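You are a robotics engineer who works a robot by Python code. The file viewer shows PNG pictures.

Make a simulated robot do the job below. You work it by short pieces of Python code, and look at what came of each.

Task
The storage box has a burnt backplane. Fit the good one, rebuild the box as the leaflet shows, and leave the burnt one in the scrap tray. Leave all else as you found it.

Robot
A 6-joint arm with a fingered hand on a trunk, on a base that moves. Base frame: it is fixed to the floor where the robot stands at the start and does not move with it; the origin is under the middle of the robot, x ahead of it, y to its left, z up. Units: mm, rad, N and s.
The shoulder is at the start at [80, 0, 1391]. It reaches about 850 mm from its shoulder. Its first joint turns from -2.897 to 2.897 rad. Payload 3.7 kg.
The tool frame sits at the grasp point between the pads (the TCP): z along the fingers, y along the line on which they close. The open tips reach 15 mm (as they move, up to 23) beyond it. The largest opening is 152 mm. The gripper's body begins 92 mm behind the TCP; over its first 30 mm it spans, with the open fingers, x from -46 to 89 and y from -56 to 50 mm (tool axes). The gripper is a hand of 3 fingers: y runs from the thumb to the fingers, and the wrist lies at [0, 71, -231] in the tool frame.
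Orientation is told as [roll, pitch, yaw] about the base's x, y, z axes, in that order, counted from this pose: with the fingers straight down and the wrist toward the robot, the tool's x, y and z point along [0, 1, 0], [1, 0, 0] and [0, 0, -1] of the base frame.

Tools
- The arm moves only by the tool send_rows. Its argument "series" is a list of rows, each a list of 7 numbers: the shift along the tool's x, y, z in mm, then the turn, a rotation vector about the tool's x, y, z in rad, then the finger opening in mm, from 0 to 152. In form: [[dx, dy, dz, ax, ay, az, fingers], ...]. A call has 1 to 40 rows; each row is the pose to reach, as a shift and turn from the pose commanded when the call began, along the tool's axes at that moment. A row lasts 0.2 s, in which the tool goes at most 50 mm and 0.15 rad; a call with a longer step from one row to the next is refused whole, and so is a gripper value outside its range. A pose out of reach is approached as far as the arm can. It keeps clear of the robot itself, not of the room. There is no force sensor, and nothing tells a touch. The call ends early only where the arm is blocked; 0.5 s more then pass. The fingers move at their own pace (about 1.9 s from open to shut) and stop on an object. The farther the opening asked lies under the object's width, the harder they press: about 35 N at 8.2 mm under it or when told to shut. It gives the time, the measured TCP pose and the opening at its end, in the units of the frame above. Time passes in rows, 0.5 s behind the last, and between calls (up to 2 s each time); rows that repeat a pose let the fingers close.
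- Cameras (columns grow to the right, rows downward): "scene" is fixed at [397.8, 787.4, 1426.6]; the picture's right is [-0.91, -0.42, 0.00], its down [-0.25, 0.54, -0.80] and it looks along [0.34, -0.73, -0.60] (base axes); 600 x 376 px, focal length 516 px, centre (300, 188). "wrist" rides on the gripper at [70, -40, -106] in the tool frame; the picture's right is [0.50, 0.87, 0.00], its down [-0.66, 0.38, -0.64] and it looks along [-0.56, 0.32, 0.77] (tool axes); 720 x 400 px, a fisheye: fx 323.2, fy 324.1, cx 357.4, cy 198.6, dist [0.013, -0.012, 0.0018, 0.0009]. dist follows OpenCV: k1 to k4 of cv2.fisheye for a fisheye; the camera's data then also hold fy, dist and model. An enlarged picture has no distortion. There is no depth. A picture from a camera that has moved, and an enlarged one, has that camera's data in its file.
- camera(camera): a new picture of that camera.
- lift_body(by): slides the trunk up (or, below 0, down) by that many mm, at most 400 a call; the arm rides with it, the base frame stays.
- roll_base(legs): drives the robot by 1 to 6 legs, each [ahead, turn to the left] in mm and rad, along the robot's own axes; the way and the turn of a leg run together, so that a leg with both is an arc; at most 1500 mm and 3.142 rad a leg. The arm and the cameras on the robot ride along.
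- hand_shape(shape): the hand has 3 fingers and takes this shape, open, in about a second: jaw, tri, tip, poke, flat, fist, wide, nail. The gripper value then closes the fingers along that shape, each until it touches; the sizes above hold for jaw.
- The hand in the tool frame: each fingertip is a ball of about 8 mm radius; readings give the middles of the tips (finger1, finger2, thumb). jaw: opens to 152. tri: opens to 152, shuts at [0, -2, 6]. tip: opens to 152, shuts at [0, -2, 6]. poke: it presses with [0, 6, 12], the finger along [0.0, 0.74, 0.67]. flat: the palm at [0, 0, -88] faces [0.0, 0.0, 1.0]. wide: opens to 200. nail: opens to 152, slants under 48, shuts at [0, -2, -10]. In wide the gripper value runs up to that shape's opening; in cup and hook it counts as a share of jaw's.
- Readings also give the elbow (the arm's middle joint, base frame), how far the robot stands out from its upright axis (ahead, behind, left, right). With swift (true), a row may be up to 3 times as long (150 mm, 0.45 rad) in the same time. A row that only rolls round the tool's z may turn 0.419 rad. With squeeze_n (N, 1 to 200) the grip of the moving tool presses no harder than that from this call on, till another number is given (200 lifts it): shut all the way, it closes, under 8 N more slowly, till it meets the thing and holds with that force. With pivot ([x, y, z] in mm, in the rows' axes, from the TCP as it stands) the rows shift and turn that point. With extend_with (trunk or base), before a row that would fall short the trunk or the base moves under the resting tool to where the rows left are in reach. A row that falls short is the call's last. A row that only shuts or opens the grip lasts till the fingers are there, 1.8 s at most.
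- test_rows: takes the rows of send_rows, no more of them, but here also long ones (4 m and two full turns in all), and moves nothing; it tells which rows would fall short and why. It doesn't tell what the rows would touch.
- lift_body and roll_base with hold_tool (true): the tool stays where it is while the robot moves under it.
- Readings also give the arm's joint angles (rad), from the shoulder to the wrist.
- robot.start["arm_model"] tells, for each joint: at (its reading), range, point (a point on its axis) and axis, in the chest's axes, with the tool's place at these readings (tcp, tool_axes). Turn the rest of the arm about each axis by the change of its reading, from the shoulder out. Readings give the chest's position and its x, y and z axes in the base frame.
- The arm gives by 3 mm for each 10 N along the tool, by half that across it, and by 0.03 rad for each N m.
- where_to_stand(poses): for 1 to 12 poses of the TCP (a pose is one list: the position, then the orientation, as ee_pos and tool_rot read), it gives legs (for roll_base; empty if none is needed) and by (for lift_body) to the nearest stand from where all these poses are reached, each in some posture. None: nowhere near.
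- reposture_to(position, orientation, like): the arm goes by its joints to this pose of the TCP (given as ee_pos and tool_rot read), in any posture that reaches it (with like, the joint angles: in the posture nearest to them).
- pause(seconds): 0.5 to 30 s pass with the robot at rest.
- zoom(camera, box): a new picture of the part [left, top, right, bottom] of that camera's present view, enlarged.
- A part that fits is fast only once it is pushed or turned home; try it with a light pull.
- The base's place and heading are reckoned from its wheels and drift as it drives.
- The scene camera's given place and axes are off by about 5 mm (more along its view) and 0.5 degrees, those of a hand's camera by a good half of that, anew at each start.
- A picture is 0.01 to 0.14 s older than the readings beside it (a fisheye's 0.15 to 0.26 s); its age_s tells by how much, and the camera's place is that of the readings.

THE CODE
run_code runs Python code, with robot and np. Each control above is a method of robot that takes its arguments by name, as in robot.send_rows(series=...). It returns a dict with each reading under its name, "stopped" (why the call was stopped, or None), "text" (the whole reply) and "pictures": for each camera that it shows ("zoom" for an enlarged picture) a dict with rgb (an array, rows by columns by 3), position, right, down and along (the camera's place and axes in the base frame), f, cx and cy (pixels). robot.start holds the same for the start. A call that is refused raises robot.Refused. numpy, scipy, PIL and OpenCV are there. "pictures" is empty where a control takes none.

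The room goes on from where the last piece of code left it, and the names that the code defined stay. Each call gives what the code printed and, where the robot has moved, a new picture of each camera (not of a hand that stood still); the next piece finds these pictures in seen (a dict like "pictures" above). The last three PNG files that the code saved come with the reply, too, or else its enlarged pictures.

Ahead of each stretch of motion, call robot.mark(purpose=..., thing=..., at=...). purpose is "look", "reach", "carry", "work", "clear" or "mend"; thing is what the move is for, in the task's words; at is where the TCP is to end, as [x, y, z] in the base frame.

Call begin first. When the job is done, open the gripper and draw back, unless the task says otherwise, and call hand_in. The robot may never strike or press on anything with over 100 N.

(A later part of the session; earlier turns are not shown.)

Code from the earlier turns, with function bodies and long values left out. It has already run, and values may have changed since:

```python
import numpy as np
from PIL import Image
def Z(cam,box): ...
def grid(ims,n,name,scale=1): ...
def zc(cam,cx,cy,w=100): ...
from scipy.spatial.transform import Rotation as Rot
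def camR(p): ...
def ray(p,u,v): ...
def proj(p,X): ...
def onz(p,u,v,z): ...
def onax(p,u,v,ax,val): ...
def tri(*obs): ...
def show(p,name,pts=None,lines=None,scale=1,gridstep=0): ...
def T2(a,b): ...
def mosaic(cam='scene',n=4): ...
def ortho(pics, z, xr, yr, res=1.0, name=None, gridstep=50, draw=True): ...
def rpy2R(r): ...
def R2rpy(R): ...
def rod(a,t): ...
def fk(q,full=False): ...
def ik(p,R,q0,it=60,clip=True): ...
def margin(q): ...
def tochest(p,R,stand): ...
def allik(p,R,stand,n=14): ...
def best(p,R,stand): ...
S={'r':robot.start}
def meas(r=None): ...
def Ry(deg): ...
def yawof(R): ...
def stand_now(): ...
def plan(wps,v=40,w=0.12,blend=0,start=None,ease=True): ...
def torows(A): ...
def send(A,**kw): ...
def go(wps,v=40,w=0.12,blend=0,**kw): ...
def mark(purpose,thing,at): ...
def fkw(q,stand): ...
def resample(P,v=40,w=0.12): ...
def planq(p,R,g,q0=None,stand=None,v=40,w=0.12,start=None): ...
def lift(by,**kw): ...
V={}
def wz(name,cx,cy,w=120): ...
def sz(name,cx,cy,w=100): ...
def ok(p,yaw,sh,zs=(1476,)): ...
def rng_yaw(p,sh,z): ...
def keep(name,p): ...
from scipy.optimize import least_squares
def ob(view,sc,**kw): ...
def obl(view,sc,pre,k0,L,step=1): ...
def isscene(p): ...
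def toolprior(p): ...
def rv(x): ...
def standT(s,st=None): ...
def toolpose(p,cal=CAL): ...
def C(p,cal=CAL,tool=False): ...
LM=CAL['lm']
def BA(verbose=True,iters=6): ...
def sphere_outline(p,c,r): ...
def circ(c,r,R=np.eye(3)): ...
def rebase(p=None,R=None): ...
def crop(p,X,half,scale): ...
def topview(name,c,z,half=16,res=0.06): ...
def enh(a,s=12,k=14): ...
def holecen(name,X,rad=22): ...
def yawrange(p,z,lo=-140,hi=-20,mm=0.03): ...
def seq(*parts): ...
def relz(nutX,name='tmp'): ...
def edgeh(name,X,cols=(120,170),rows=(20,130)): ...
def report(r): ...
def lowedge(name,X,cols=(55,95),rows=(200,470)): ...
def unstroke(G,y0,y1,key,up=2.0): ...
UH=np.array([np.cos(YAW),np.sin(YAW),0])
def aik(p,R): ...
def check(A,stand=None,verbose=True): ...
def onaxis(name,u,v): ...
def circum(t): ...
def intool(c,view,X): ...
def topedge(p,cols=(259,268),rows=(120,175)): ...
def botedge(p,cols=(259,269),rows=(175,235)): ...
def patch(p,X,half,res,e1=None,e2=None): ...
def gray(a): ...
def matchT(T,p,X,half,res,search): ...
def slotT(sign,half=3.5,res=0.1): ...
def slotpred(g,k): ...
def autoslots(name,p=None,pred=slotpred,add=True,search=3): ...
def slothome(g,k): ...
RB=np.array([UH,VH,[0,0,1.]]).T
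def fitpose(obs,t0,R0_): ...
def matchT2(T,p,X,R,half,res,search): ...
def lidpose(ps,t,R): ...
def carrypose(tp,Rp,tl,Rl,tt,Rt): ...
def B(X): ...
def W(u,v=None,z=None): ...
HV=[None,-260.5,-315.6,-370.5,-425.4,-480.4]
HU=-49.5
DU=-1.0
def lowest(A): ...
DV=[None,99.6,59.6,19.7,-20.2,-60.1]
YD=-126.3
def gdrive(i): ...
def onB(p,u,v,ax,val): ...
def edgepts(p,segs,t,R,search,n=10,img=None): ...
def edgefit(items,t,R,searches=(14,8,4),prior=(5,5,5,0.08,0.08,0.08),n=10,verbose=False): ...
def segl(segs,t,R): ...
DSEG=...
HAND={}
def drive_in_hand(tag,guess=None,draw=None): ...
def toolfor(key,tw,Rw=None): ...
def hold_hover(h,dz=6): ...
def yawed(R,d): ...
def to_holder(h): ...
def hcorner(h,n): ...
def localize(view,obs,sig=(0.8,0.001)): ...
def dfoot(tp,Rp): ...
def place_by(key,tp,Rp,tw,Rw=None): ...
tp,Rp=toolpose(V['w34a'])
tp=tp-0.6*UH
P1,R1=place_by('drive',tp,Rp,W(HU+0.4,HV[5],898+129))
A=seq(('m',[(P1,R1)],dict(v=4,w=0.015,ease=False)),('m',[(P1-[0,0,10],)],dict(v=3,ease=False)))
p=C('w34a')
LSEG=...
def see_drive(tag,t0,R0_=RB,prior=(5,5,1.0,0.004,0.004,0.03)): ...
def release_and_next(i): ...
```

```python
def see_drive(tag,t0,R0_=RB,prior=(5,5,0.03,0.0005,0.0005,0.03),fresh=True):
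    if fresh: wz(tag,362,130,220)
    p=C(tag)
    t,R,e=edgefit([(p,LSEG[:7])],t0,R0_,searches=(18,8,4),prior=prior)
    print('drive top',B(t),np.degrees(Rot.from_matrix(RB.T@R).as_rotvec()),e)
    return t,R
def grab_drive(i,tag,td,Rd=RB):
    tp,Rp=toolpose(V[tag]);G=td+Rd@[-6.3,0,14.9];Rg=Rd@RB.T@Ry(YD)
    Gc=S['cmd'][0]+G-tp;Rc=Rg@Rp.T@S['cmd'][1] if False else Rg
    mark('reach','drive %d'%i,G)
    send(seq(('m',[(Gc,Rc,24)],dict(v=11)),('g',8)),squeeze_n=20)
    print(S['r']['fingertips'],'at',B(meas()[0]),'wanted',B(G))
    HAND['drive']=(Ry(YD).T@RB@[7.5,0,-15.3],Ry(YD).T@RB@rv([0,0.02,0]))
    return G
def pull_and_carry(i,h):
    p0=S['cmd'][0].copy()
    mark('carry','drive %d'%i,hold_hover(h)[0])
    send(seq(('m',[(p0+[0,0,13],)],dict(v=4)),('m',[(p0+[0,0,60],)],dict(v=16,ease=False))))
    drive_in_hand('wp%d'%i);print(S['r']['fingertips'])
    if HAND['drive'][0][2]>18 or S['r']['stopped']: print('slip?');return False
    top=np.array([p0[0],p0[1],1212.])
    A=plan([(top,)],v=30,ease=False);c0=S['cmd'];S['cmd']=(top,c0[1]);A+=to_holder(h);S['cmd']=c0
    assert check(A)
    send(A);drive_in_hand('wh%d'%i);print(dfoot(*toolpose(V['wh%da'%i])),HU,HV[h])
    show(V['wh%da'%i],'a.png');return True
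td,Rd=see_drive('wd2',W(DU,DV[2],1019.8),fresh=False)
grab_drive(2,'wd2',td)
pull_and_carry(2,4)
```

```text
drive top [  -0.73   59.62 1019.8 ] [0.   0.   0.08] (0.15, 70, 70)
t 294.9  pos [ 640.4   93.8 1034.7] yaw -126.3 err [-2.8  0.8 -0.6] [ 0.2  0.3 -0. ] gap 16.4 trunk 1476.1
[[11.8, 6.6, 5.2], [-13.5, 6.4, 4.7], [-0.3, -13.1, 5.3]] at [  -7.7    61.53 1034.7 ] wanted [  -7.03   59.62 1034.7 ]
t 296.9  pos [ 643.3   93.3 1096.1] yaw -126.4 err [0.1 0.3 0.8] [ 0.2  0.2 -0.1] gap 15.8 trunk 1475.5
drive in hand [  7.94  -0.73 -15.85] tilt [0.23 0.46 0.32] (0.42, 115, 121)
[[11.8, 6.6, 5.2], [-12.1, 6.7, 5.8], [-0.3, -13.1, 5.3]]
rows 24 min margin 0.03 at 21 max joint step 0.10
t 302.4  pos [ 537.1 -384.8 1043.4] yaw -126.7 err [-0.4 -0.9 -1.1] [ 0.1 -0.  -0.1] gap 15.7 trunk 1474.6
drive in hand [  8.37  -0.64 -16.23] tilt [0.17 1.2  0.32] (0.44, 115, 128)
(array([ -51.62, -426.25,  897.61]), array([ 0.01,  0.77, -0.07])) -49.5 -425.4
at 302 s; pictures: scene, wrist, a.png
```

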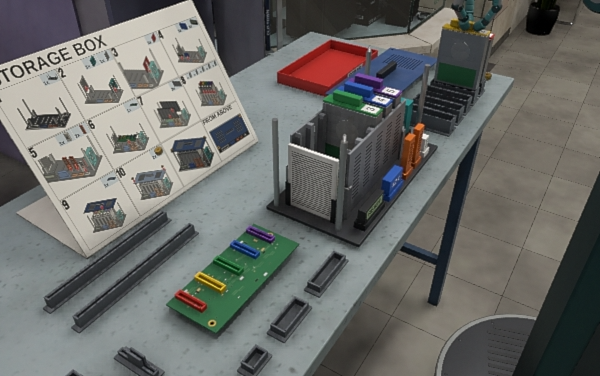

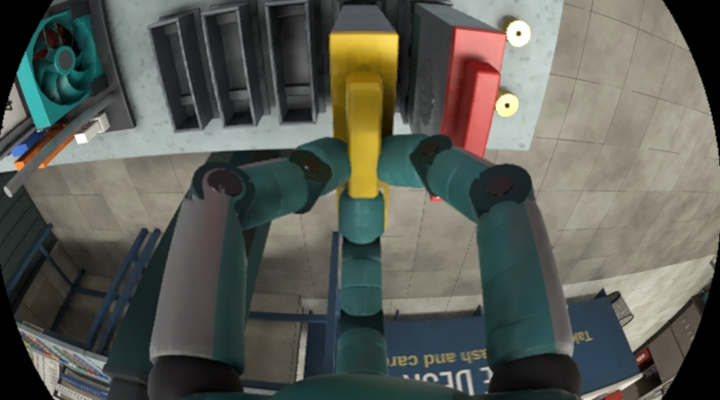

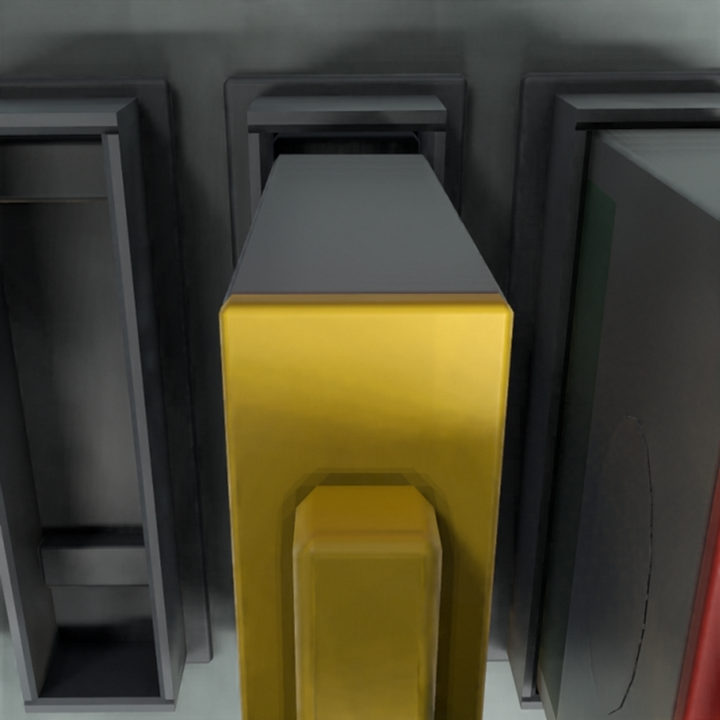

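```python
def insert_holder(i,h):
    tp,Rp=toolpose(V['wh%da'%i]);f,_=dfoot(tp,Rp)
    P1,R1=place_by('drive',tp,Rp,W(HU+0.3,HV[h],max(f[2],897.5)+129))
    A=seq(('m',[(P1,R1)],dict(v=4,w=0.015,ease=False)),('m',[(P1-[0,0,max(f[2],897.5)-888],)],dict(v=3,ease=False)))
    assert check(A)
    send(A);drive_in_hand('wi%d'%i);f,a=dfoot(*toolpose(V['wi%da'%i]));print(f,a)
    if f[2]>890.5: show(V['wi%da'%i],'a.png');print('not in');return False
    send(seq(('m',[(S['cmd'][0]-[0,0,f[2]-874.5],)],dict(v=5,ease=False))));return True
if insert_holder(2,4):
    td,Rd=release_and_next(3)
    grab_drive(3,'wd3',td)
    pull_and_carry(3,3)
```

```text
rows 5 min margin 0.07 at 0 max joint step 0.01
t 304.7  pos [ 537.9 -384.  1032.7] yaw -126.7 err [-0.1 -0.9 -2.1] [ 0.2  0.1 -0.2] gap 15.8 trunk 1474.6
drive in hand [  8.41  -0.62 -16.17] tilt [-0.31  1.02  0.42] (0.33, 105, 128)
[ -48.3  -426.24  887.6 ] [-0.36 -0.15  0.01]
t 305.9  pos [ 537.9 -383.7 1020.7] yaw -126.7 err [-0.1 -0.6 -1. ] [ 0.2  0.1 -0.2] gap 15.2 trunk 1474.6
t 307.7  pos [ 536.9 -382.5 1019.5] yaw -126.7 err [-1.1  0.6 -1. ] [ 0.2 -0.1 -0.2] gap 24.7 trunk 1475.1
rows 14 min margin 0.08 at 1 max joint step 0.12
t 311.4  pos [ 634.7   51.2 1061.7] yaw -126.5 err [-1.8 -0.9 -0.9] [ 0.1 -0.2 -0.2] gap 26.1 trunk 1475.1
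drive top [  -1.24   17.64 1019.8 ] [ 0.    0.01 -0.03] (0.19, 70, 70)
t 313.4  pos [ 636.2   50.7 1034.6] yaw -126.3 err [-1.2 -0.  -1.1] [ 0.2 -0.1  0. ] gap 18.0 trunk 1475.1
[[11.0, 6.4, 4.7], [-12.8, 8.1, 4.4], [0.5, -16.4, 4.8]] at [  -7.14   18.23 1034.6 ] wanted [  -7.54   17.64 1034.7 ]
t 315.7  pos [ 635.8   50.  1093.6] yaw -126.5 err [-1.6 -0.7 -2.1] [ 0.1 -0.1 -0.2] gap 18.5 trunk 1474.5
drive in hand [  7.86   1.27 -14.49] tilt [-0.08  1.62  0.26] (0.44, 94, 126)
[[11.7, 6.3, 3.8], [-11.8, 7.0, 3.7], [0.6, -15.1, 4.5]]
rows 22 min margin 0.06 at 10 max joint step 0.10
t 321.3  pos [ 542.7 -332.7 1041.2] yaw -126.7 err [-0.4 -1.3 -1.8] [ 0.1 -0.  -0.1] gap 17.9 trunk 1475.2
drive in hand [  7.78   1.01 -16.43] tilt [-0.26  2.56 -0.34] (0.5, 98, 126)
(array([ -51.89, -372.07,  895.91]), array([-0.02,  0.93, -0.7 ])) -49.5 -370.5
at 321 s; pictures: scene, wrist, a.png
```

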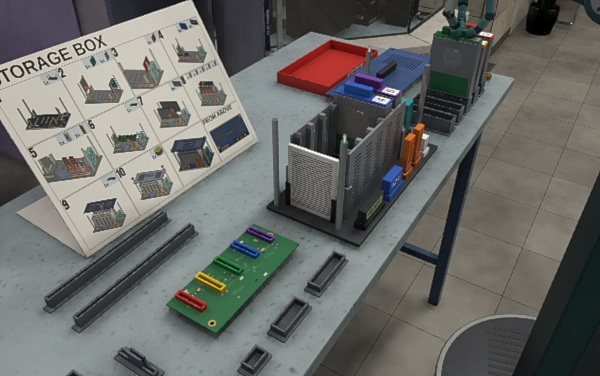

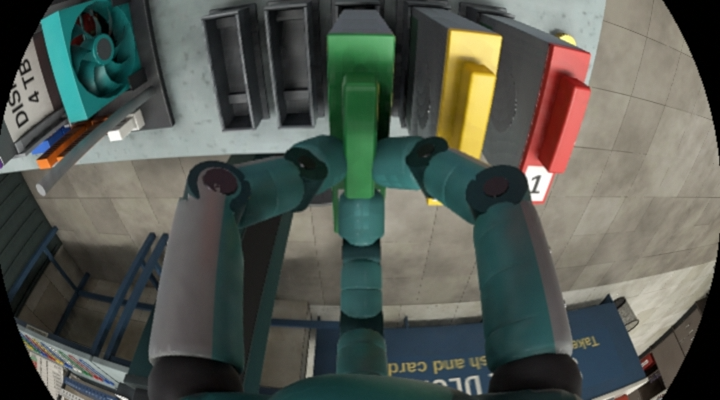

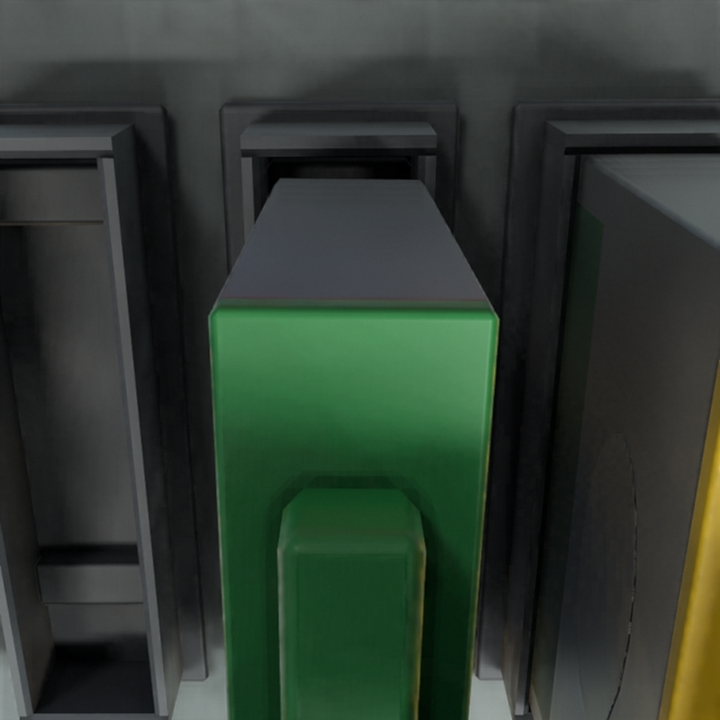

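```python
def hold_hover(h,dz=8): return toolfor('drive',W(HU+1.5,HV[h]+0.8,893.7+129+dz))
if insert_holder(3,3):
    td,Rd=release_and_next(4)
    grab_drive(4,'wd4',td)
    pull_and_carry(4,2)
```

```text
rows 6 min margin 0.12 at 0 max joint step 0.01
t 323.0  pos [ 543.7 -329.5 1034.3] yaw -125.9 err [ 0.1  0.5 -0.6] [-0.1  0.1 -0.1] gap 18.1 trunk 1475.2
drive in hand [  7.79   0.89 -16.37] tilt [-0.57  2.41 -0.25] (0.52, 104, 127)
[ -48.67 -370.38  888.95] [-0.56 -0.05  0.12]
t 324.1  pos [ 543.3 -329.8 1018.7] yaw -125.8 err [-0.3  0.2 -1.8] [-0.1  0.1  0. ] gap 18.1 trunk 1475.2
t 325.3  pos [ 543.3 -330.  1018.2] yaw -125.8 err [-0.3 -0.  -1.1] [-0.3 -0.1  0. ] gap 22.1 trunk 1476.1
rows 12 min margin 0.13 at 1 max joint step 0.13
t 328.7  pos [ 633.3   13.9 1062. ] yaw -126.2 err [ 1.2  1.4 -0.6] [0.1 0.2 0.1] gap 24.3 trunk 1476.1
drive top [  -0.59  -19.93 1019.8 ] [-0.   0.   0.1] (0.17, 67, 70)
t 331.1  pos [ 630.5   12.7 1034.2] yaw -126.2 err [-0.7  1.6 -1.2] [0.1 0.2 0.1] gap 15.2 trunk 1475.6
[[11.5, 6.9, 4.6], [-11.6, 6.6, 4.4], [0.2, -13.2, 4.5]] at [  -8.64  -20.17 1034.2 ] wanted [  -6.89  -19.93 1034.7 ]
t 333.8  pos [ 632.7   11.5 1094.9] yaw -126.2 err [ 1.5  0.4 -0.5] [0.1 0.2 0.1] gap 15.1 trunk 1475.6
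drive in hand [  9.17  -0.42 -15.36] tilt [0.16 1.52 0.01] (0.37, 99, 127)
[[11.5, 6.9, 4.6], [-11.4, 6.2, 4.8], [0.2, -13.2, 4.5]]
rows 20 min margin 0.06 at 9 max joint step 0.09
t 338.5  pos [ 548.4 -274.6 1045.6] yaw -126.6 err [-1.2 -0.3 -0.2] [ 0.2  0.2 -0.3] gap 15.7 trunk 1475.3
drive in hand [  9.36  -0.44 -16.12] tilt [0.82 1.83 0.06] (0.59, 114, 125)
(array([ -50.31, -312.91,  900.14]), array([ 0.86,  0.56, -0.22])) -49.5 -315.6
at 338 s; pictures: scene, wrist, a.png
```

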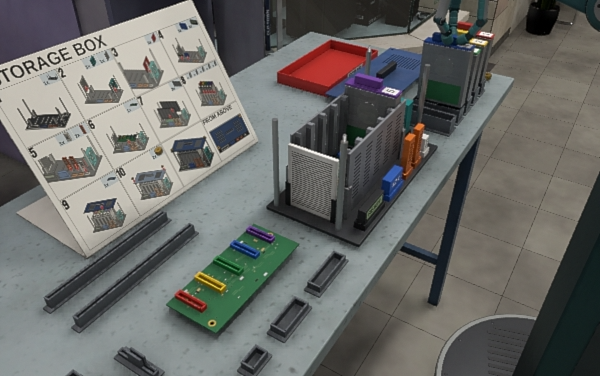

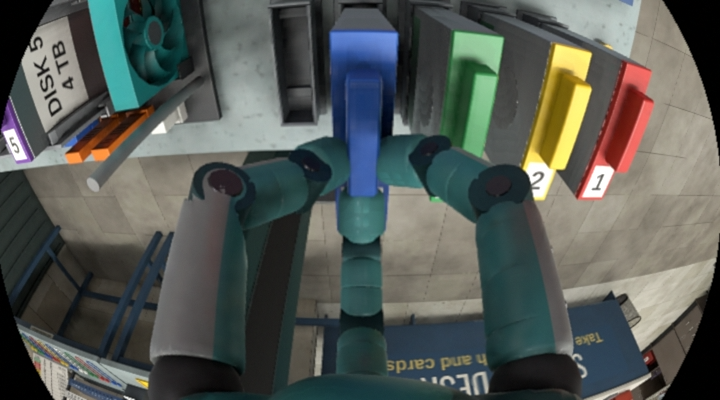

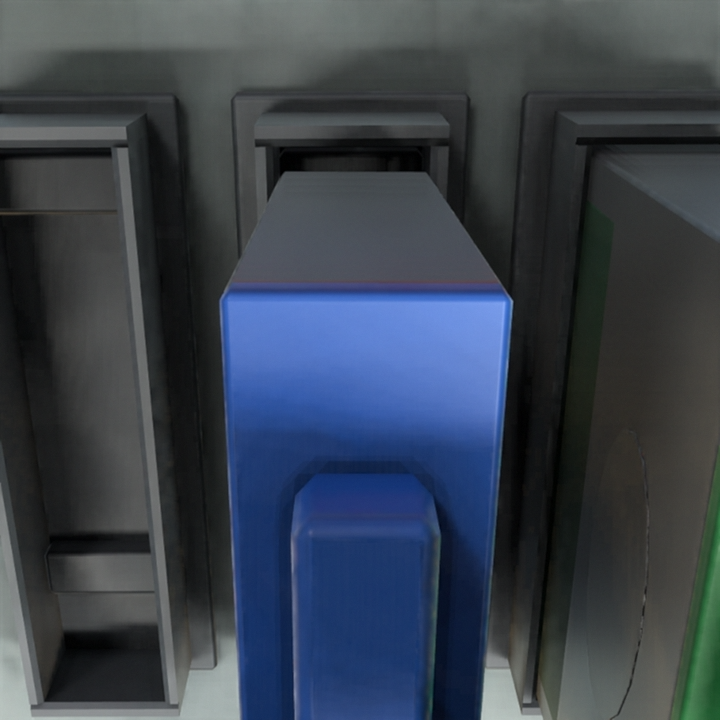

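```python
pa,pb=C('wh4a',tool=True),C('wh4b',tool=True)
t,R=HAND['drive']
tp,Rp=toolpose(V['wh4a'])
rim=[[hcorner(h,n) for n in ('BL','BR','FR','FL','BL')] for h in (1,2,3)]
a=show(C('wh4a'),None,lines=segl(DSEG,tp+Rp@t,Rp@R)+rim);Image.fromarray(a).resize((1080,1080)).save('a.png')
print(B(V['wh4a']['tcp'][0]),B(tp),B(S['cmd'][0]),B(fkw(np.array(S['r']['joint angles']),stand_now())[0]),stand_now())
```

```text
[ -58.72 -314.74 1045.6 ] [ -58.77 -314.37 1045.03] [ -57.58 -314.34 1045.81] [ -58.16 -315.37 1044.92] (145.5, -123.0, np.float64(-1.3859520808243198), 1475.3)
at 338 s; pictures: a.png
```

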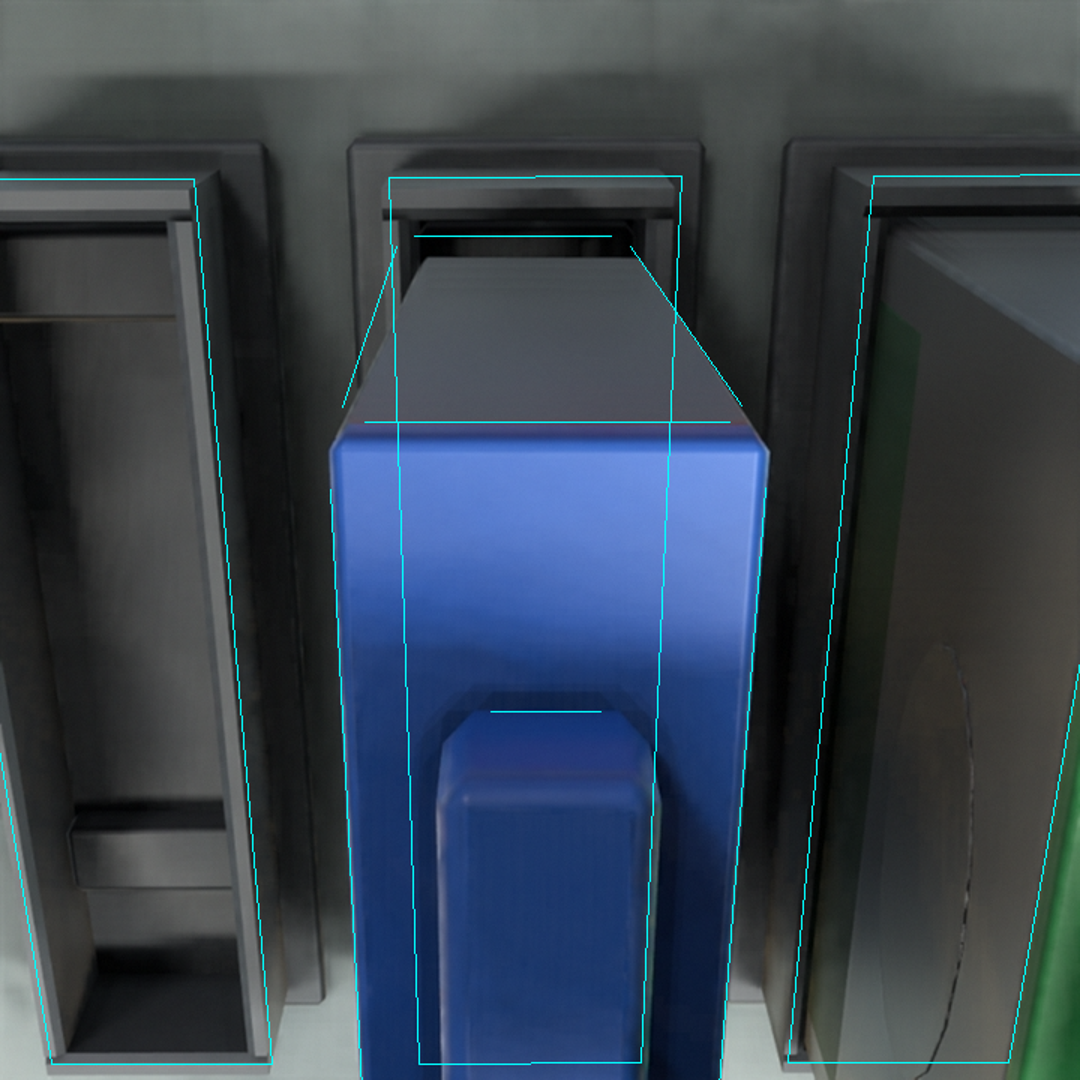

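```python
def drive_fix(tag,bl,br,sc=1.0):
    pa,pb=C(tag+'a',tool=True),C(tag+'b',tool=True);t,R=HAND['drive']
    segs=[(pa,[DSEG[i] for i in (3,4,5,6)]),(pb,DSEG[4:])]
    E=[e for p,sg in segs for e in edgepts(p,sg,t,R,5)];t0,R0_=t,R
    def f(x):
        tt=t0+R0_@x[:3];RR=R0_@rv(x[3:])
        a=np.array([(proj(p,tt+RR@m)-uv)@nr for p,m,uv,nr,si in E]);a=a/np.sqrt(1+np.abs(a))*0.5
        b=np.r_[proj(pa,tt+RR@[50,12.3,-128.6])-np.array(bl)/sc,proj(pa,tt+RR@[50,-12.3,-128.6])-np.array(br)/sc]*3
        return np.r_[a,b]
    s=least_squares(f,np.zeros(6),x_scale=[1,1,1,.01,.01,.01]);x=s.x
    t,R=t0+R0_@x[:3],R0_@rv(x[3:]);HAND['drive']=(t,R);Rn=Ry(YD).T@RB
    print('fixed: in hand',(Rn.T@t),'tilt',np.degrees(Rot.from_matrix(Rn.T@R).as_rotvec()),'res',(s.fun[-4:]/3).round(1))
def insert_holder(i,h,bl,br,rl,rr,sc=1.0):
    tag='wh%d'%i;drive_fix(tag,bl,br,sc)
    tp,Rp=localize(tag+'a',[(tag+'a',hcorner(h,'BL'),np.array(rl)/sc),(tag+'a',hcorner(h,'BR'),np.array(rr)/sc)],sig=(1.5,0.001))
    f,a=dfoot(tp,Rp);print('foot',f,a,'target',HU,HV[h])
    P1,R1=place_by('drive',tp,Rp,W(HU+0.3,HV[h],897.5+129))
    A=seq(('m',[(P1,R1)],dict(v=4,w=0.015,ease=False)),('m',[(P1-[0,0,9.5],)],dict(v=3,ease=False)))
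    assert check(A)
    send(A);wz('wi%da'%i,362,50,160);f,a=dfoot(*toolpose(V['wi%da'%i]));print(f,a)
    if f[2]>890.8: show(V['wi%da'%i],'a.png');print('not in');return False
    send(seq(('m',[(S['cmd'][0]-[0,0,f[2]-874.5],)],dict(v=5,ease=False))));return True
if insert_holder(4,2,(427,258),(632,258),(382,186),(676,185),1.5):
    td,Rd=release_and_next(5)
    grab_drive(5,'wd5',td)
    pull_and_carry(5,1)
    show(V['wh5a'],'a.png',scale=1.5)
```

```text
fixed: in hand [  7.22  -0.61 -23.11] tilt [0.04 2.18 0.1 ] res [-2.3  0.1  2.3  0.1]
localize shift [ 0.7  -0.7  -0.77] [-0. -0. -0.] res [ 0.5 -0.  -0.4 -0.1]
foot [ -52.4  -315.54  892.34] [ 0.07  0.91 -0.19] target -49.5 -315.6
rows 6 min margin 0.16 at 1 max joint step 0.01
t 340.2  pos [ 550.4 -273.1 1040.4] yaw -126.1 err [ 0.   1.2 -1. ] [0.4 0.1 0.1] gap 14.8 trunk 1475.3
[ -48.7  -313.67  888.58] [ 0.16 -0.16  0.36]
t 341.3  pos [ 548.8 -273.9 1025.5] yaw -126.1 err [-1.6  0.4 -1.8] [0.4 0.1 0.1] gap 15.0 trunk 1475.3
t 342.8  pos [ 549.  -274.  1025.2] yaw -126.2 err [-1.4  0.3 -0.9] [ 0.2 -0.1 -0.1] gap 24.7 trunk 1475.2
rows 10 min margin 0.17 at 1 max joint step 0.11
t 345.1  pos [ 627.1  -26.5 1063.3] yaw -126.4 err [-0.6  0.7  0.7] [-0.1 -0.1 -0.1] gap 24.8 trunk 1475.2
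drive top [   0.34  -58.81 1019.79] [ 0.   -0.    0.07] (0.2, 69, 70)
t 347.5  pos [ 628.1  -26.2 1034.1] yaw -126.3 err [-1.7 -0.   0.2] [-0.  -0.3 -0. ] gap 17.4 trunk 1475.3
[[12.9, 8.4, 5.2], [-12.7, 8.6, 5.3], [-0.3, -12.2, 3.9]] at [  -6.76  -59.1  1034.1 ] wanted [  -5.96  -58.81 1034.69]
t 349.6  pos [ 631.2  -27.6 1093.2] yaw -126.3 err [ 1.4 -1.4 -0.7] [ 0.  -0.2 -0. ] gap 17.0 trunk 1475.1
drive in hand [  7.02  -0.98 -15.64] tilt [1.06 0.21 0.01] (0.52, 98, 117)
[[12.7, 7.7, 4.9], [-12.2, 7.2, 5.1], [-0.3, -12.2, 5.8]]
rows 18 min margin 0.04 at 8 max joint step 0.10
t 353.6  pos [ 558.3 -220.1 1045.8] yaw -126.3 err [ 0.1 -1.1 -0.5] [ 0.2  0.2 -0. ] gap 17.0 trunk 1475.3
drive in hand [  7.51  -0.98 -16.05] tilt [1.63 0.01 0.26] (0.79, 93, 123)
(array([ -47.61, -258.75,  900.2 ]), array([0.77, 0.07, 0.18])) -49.5 -260.5
at 354 s; pictures: scene, wrist, a.png
```

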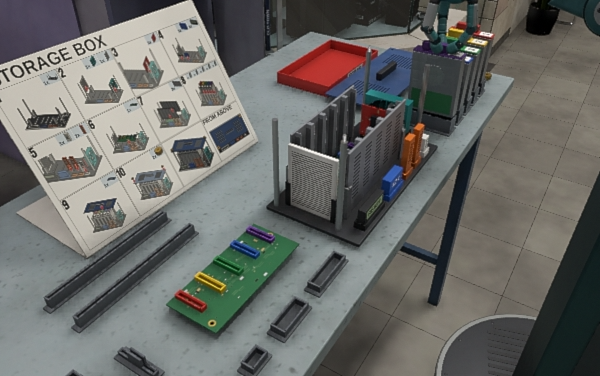

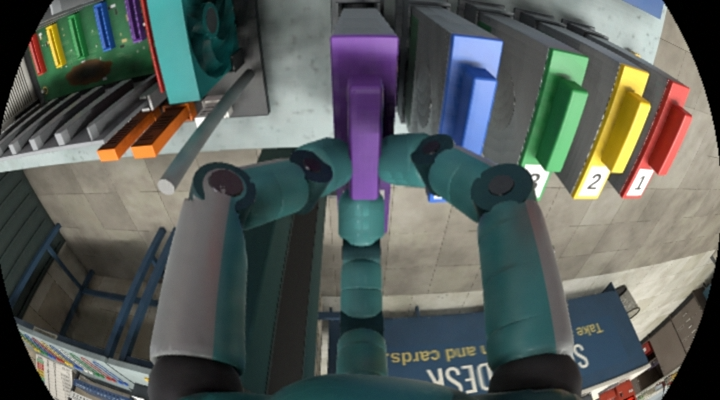

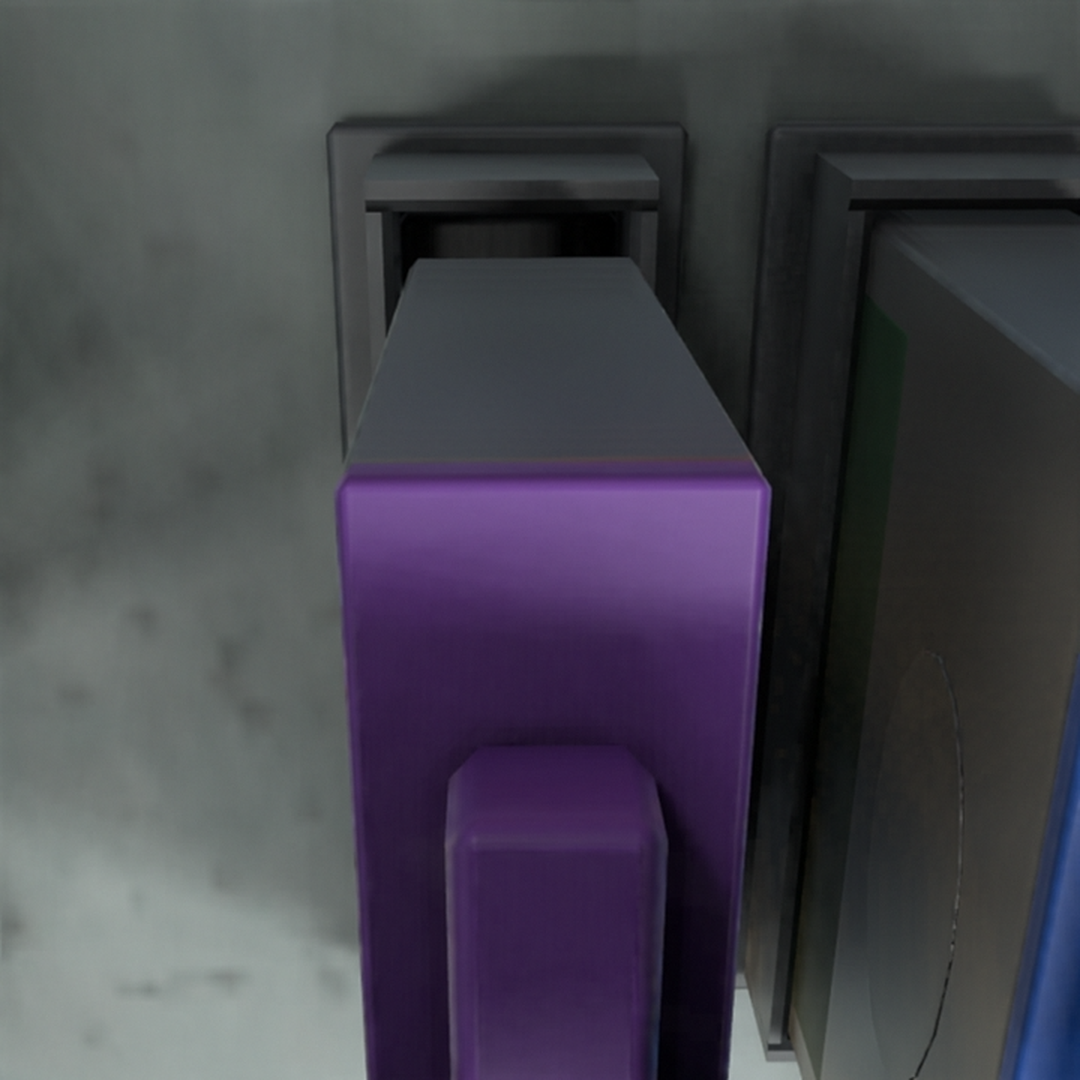

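```python
def drive_fix(tag,bl,br,sc=1.0):
    pa,pb=C(tag+'a',tool=True),C(tag+'b',tool=True);t,R=HAND['drive'];mid=(np.array(bl)+br)/2/sc
    for rep in range(2):
        segs=[(pa,[DSEG[i] for i in (3,4,5,6)]),(pb,DSEG[4:])]
        E=[e for p,sg in segs for e in edgepts(p,sg,t,R,6)];t0,R0_=t,R
        def f(x):
            tt=t0+R0_@x[:3];RR=R0_@rv(x[3:])
            a=np.array([(proj(p,tt+RR@m)-uv)@nr for p,m,uv,nr,si in E]);a=a/np.sqrt(1+np.abs(a))*0.5
            return np.r_[a,(tt[2]-15.7)/0.5,(proj(pa,tt+RR@[50,0,-128.6])-mid)*4]
        s=least_squares(f,np.zeros(6),x_scale=[1,1,1,.01,.01,.01]);x=s.x
        t,R=t0+R0_@x[:3],R0_@rv(x[3:])
    HAND['drive']=(t,R);Rn=Ry(YD).T@RB
    print('fixed: in hand',(Rn.T@t),'tilt',np.degrees(Rot.from_matrix(Rn.T@R).as_rotvec()),'res',(s.fun[-2:]/4).round(1))
drive_fix('wh5',(415,258),(630,257),1.5)
assert abs(HAND['drive'][0][2]-15.8)<1.5
ok5=insert_holder(5,1,(415,258),(630,257),(366,178),(659,177),1.5)
```

```text
fixed: in hand [  7.28  -0.99 -15.93] tilt [0.52 1.8  0.29] res [ 0. -0.]
fixed: in hand [  7.28  -0.99 -15.93] tilt [0.52 1.8  0.29] res [ 0. -0.]
localize shift [-0.36 -0.42  0.31] [-0.  0. -0.] res [-0.1 -0.2  0.2  0.3]
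foot [ -52.23 -261.7   900.69] [-0.35  1.87  0.2 ] target -49.5 -260.5
rows 7 min margin 0.23 at 0 max joint step 0.01
t 355.5  pos [ 556.  -218.6 1031.4] yaw -126.5 err [-0.6 -0.1 -2. ] [0.4 0.4 0.1] gap 16.5 trunk 1475.3
[ -50.23 -259.12  886.97] [0.17 0.2  0.2 ]
t 356.6  pos [ 555.5 -219.6 1020. ] yaw -126.5 err [-1.1 -1.1 -1. ] [ 0.2 -0.2  0.1] gap 16.2 trunk 1475.3
at 357 s; pictures: scene, wrist, 409_zoom.png
```

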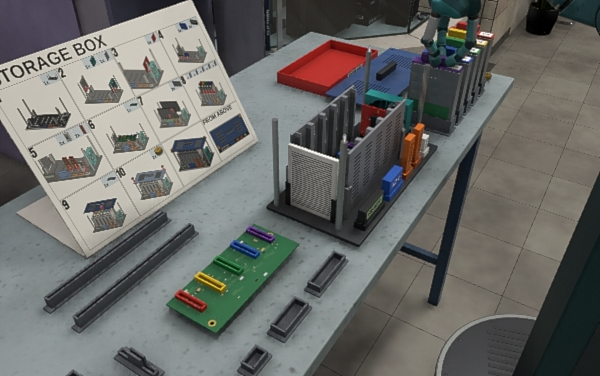

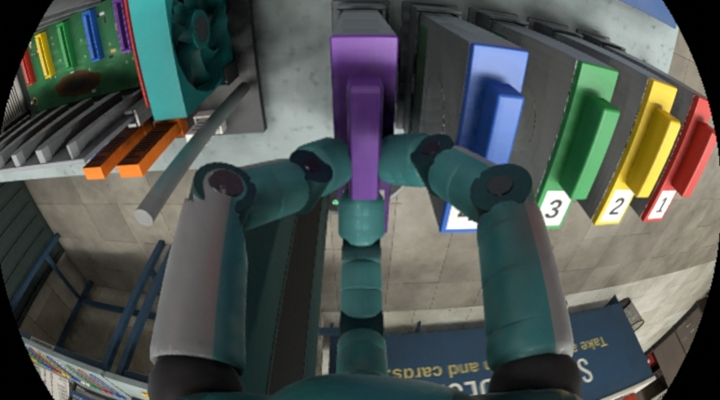

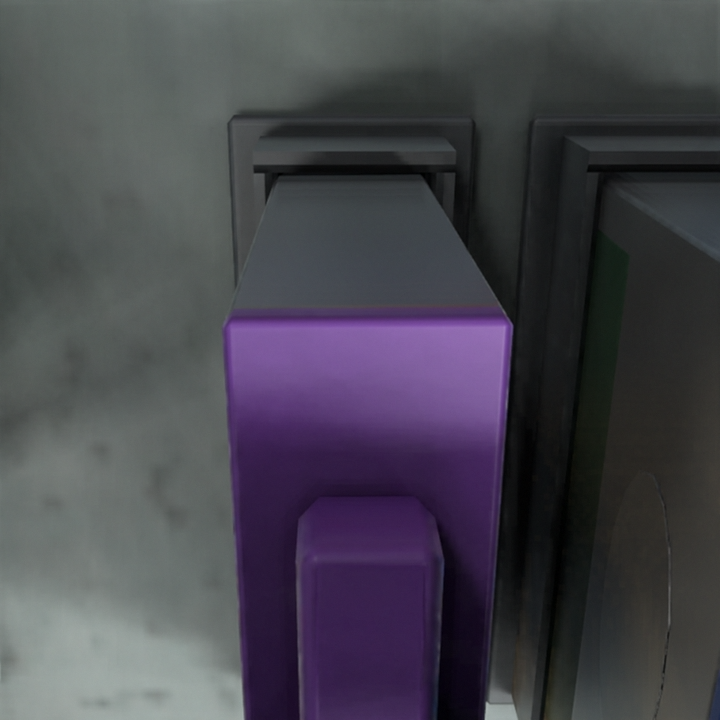

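```python
show(sz('s40',340,135,150),'a.png',scale=2)
show(wz('w40',90,90,120),'b.png',scale=1.4);print(V['w40']['f'])
sz('s40h1',85,300,110);sz('s40h2',165,235,110)
grid([V['s40h1'],V['s40h2']],2,'c.png',1.3)
```

```text
690.5
at 357 s; pictures: a.png, b.png, c.png
```

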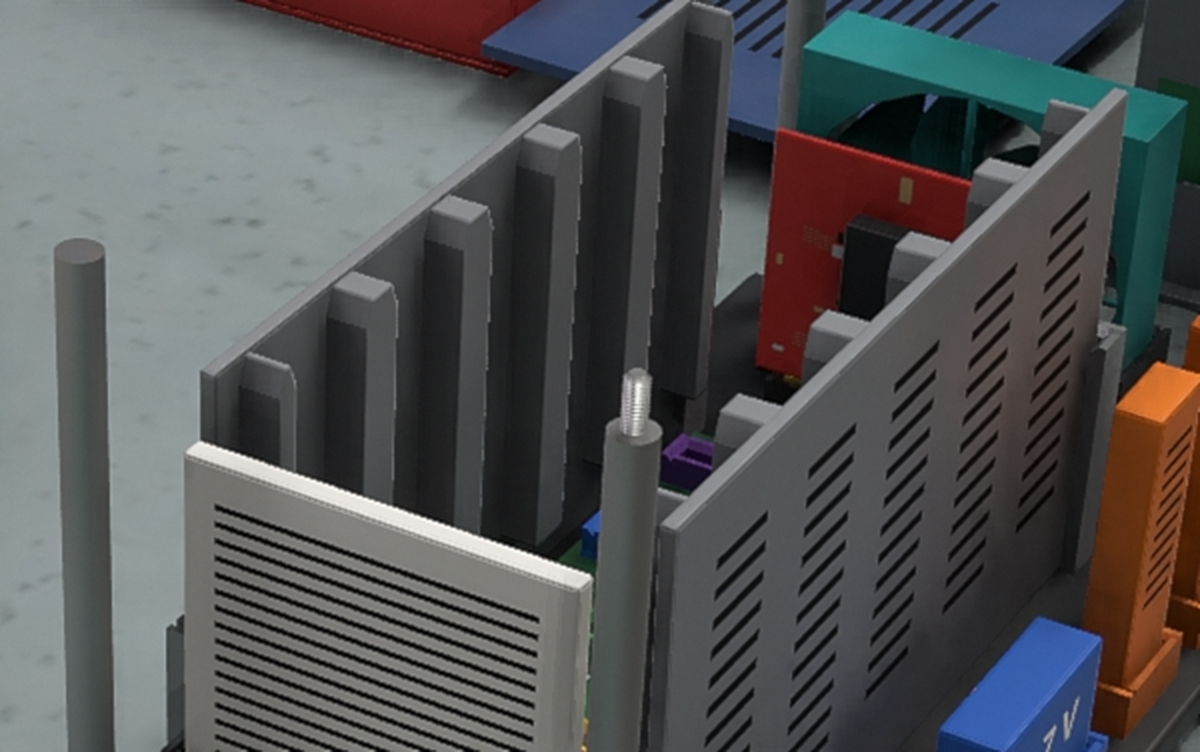

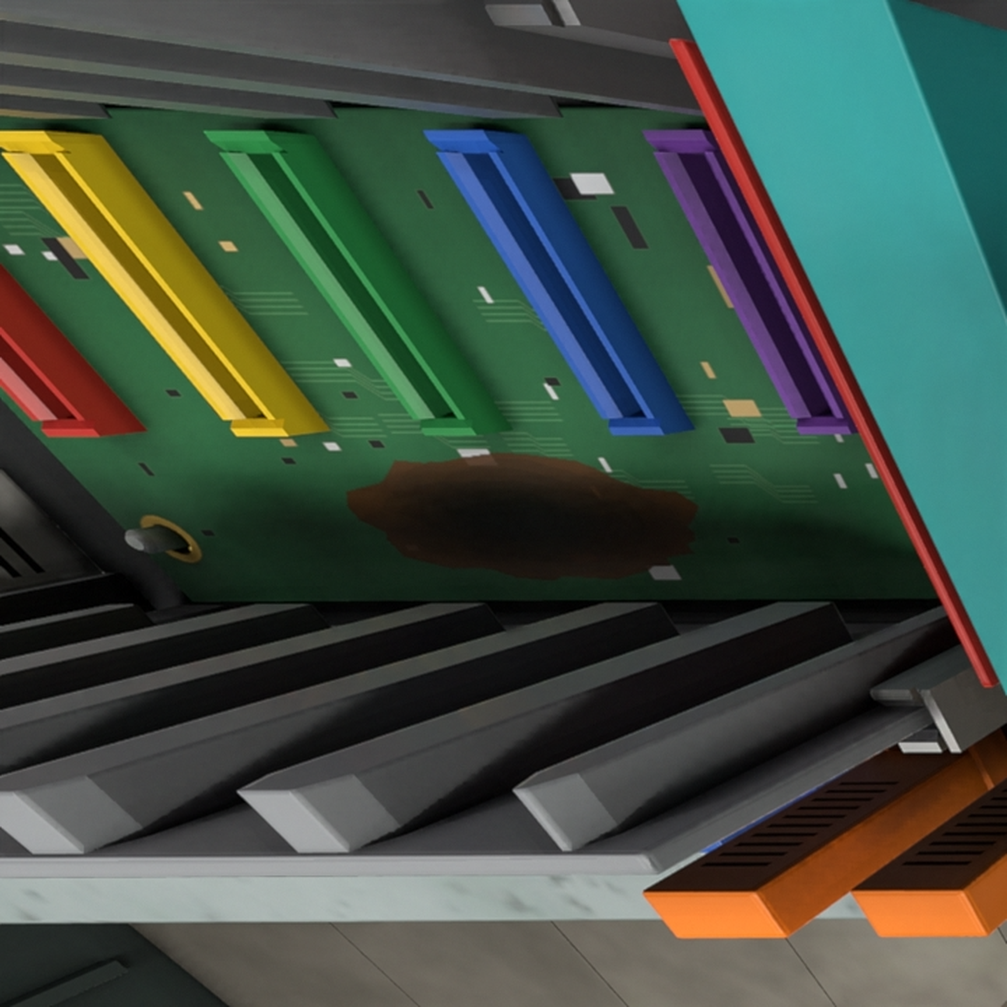

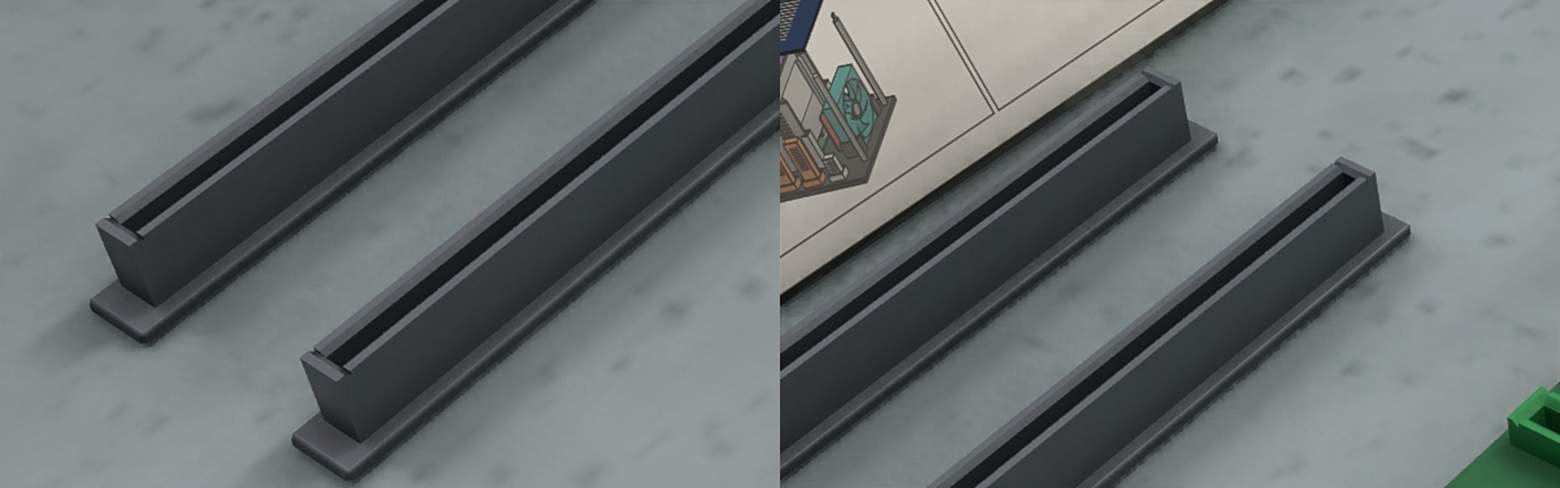

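```python
import inspect
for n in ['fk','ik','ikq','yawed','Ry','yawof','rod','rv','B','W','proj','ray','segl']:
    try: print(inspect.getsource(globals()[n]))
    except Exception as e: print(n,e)
print({k:B(v).round(1).tolist() for k,v in LM.items()})
print(list(V.keys()))
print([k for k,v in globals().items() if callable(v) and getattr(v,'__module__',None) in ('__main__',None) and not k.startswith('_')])
```

```text
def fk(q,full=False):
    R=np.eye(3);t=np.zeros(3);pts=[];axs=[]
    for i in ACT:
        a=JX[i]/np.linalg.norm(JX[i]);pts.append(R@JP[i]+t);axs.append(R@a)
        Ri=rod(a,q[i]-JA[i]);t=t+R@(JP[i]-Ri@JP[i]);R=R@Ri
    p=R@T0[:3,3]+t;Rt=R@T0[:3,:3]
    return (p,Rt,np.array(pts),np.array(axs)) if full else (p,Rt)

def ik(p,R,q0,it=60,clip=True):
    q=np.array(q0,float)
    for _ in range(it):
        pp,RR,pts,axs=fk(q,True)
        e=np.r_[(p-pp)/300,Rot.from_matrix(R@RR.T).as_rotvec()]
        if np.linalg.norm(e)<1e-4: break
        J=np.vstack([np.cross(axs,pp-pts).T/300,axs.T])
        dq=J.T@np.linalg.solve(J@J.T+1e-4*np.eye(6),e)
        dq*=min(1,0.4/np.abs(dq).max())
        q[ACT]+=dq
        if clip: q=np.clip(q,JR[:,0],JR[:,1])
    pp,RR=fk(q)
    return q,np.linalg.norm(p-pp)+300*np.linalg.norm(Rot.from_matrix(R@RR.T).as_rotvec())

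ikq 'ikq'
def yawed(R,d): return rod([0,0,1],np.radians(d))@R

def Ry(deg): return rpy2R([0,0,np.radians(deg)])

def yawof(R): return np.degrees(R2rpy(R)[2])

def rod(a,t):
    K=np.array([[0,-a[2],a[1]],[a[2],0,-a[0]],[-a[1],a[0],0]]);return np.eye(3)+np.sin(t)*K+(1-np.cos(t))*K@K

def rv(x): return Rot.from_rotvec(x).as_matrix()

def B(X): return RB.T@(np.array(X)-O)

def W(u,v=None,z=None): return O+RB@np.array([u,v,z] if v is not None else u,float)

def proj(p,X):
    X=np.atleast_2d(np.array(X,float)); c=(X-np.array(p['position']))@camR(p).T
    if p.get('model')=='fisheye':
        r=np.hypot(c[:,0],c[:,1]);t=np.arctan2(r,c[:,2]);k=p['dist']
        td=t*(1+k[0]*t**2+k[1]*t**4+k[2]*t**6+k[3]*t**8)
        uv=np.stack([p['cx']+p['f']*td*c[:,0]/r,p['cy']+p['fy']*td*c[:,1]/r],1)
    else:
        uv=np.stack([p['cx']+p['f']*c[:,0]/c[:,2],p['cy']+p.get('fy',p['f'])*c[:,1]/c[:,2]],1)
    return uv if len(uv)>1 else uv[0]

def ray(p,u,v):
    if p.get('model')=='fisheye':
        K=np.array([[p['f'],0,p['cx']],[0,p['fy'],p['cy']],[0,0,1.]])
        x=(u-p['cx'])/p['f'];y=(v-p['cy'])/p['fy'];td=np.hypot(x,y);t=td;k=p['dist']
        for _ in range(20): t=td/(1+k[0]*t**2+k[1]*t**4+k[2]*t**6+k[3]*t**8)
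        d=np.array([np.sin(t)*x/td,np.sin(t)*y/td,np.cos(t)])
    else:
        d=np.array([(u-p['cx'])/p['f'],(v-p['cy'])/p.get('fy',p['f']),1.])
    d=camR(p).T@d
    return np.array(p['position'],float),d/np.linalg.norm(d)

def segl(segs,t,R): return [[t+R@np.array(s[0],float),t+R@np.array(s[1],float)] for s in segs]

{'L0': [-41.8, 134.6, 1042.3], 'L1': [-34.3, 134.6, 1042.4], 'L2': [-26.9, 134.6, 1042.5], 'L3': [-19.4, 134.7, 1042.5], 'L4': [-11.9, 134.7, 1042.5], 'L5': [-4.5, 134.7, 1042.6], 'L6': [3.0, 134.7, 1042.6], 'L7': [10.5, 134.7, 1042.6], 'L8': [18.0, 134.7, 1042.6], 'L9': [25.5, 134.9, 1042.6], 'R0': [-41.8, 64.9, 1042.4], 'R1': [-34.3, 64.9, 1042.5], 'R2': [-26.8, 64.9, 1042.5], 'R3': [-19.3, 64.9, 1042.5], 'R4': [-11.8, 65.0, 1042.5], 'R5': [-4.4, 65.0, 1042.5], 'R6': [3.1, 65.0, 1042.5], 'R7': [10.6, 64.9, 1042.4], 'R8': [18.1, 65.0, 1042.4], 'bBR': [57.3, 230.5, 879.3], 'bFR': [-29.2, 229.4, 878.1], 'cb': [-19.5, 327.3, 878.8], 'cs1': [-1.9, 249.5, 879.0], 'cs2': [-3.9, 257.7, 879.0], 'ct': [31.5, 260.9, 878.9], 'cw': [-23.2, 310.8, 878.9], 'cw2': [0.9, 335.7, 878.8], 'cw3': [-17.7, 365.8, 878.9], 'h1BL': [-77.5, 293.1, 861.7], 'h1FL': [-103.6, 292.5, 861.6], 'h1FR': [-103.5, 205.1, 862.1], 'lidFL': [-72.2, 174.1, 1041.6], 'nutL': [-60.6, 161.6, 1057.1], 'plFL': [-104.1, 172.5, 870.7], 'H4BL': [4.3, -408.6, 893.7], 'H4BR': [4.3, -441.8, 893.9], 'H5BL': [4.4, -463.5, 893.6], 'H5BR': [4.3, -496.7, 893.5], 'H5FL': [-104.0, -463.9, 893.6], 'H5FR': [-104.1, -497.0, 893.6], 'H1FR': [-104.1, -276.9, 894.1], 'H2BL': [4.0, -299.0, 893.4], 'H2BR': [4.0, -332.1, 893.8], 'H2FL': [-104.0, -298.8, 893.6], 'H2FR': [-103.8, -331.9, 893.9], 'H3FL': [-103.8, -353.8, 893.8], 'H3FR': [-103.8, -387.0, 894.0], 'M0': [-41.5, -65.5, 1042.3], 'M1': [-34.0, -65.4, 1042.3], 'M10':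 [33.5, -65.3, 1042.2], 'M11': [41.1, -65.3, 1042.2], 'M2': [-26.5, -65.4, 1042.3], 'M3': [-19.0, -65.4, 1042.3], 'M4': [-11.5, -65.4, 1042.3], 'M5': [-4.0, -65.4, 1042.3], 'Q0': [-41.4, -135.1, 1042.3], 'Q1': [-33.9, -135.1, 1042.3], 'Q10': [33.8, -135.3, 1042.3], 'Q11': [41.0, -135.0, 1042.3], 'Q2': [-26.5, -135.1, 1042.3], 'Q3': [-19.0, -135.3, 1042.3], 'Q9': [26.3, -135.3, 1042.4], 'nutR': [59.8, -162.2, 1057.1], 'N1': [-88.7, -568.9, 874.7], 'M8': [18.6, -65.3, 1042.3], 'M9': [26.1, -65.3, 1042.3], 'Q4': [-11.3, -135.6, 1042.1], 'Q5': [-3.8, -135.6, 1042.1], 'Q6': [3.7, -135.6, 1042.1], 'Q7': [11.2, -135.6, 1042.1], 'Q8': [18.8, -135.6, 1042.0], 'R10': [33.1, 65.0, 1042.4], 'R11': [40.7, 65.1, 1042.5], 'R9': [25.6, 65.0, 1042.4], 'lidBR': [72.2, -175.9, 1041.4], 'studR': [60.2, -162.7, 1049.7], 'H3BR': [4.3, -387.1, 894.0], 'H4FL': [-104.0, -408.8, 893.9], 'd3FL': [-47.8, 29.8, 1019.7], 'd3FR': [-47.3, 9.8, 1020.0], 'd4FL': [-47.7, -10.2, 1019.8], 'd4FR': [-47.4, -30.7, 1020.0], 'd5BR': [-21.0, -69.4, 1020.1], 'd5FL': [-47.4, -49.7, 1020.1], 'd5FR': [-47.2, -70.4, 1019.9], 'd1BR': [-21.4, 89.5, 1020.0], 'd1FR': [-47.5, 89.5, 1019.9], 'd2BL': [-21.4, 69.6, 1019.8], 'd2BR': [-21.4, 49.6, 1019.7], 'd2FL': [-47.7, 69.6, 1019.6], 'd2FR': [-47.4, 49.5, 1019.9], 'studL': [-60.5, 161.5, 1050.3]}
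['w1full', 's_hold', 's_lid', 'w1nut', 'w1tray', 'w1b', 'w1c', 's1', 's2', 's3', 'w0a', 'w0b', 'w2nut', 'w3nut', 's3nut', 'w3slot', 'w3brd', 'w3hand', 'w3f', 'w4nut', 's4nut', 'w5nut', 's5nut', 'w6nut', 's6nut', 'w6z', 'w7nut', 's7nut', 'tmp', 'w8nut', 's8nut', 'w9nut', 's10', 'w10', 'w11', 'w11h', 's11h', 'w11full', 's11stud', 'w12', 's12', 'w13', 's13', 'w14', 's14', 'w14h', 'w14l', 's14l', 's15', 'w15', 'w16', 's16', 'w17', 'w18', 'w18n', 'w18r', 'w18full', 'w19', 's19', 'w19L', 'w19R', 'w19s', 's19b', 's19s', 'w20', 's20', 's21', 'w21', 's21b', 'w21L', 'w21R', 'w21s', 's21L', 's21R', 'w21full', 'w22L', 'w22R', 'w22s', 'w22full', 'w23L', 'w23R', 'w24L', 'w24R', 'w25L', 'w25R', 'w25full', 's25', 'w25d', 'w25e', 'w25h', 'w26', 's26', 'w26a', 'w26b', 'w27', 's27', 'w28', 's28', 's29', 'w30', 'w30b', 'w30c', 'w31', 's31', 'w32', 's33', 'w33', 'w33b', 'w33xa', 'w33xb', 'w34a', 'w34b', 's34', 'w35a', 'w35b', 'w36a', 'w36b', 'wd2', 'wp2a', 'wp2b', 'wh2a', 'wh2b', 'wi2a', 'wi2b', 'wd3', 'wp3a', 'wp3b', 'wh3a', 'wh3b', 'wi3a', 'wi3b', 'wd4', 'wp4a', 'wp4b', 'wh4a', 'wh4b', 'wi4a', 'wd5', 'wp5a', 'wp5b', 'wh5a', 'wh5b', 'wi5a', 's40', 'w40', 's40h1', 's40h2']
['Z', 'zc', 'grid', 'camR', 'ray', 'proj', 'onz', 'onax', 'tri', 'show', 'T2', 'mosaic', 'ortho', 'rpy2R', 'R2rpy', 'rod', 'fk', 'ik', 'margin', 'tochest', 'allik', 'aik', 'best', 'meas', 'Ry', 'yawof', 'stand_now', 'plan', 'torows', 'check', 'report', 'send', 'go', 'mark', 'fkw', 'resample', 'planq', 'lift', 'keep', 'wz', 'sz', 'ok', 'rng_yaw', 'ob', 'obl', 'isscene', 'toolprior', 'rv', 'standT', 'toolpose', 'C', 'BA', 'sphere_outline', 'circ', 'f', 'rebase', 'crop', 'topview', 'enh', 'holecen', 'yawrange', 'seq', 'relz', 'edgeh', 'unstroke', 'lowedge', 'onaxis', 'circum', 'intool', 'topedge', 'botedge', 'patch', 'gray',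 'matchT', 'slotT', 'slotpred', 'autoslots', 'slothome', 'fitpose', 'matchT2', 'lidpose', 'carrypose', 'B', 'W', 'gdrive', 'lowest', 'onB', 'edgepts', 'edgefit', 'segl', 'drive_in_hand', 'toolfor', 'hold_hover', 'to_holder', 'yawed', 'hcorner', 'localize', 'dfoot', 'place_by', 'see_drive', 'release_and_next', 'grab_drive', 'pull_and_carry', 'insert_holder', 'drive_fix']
at 357 s; pictures: none, as the robot has not moved
```

```python
p=robot.camera(camera='scene')['pictures']['scene'];keep('s41',p);show(p,'a.png',scale=2.5)
show(V['s40'],'b.png',scale=2)
grid([V['s40h1'],V['s40h2']],2,'c.png',1.5)
print(proj(C('s41'),W(280,200,1000)))
```

```text
[155.84 113.49]
at 357 s; pictures: a.png, b.png, c.png
```

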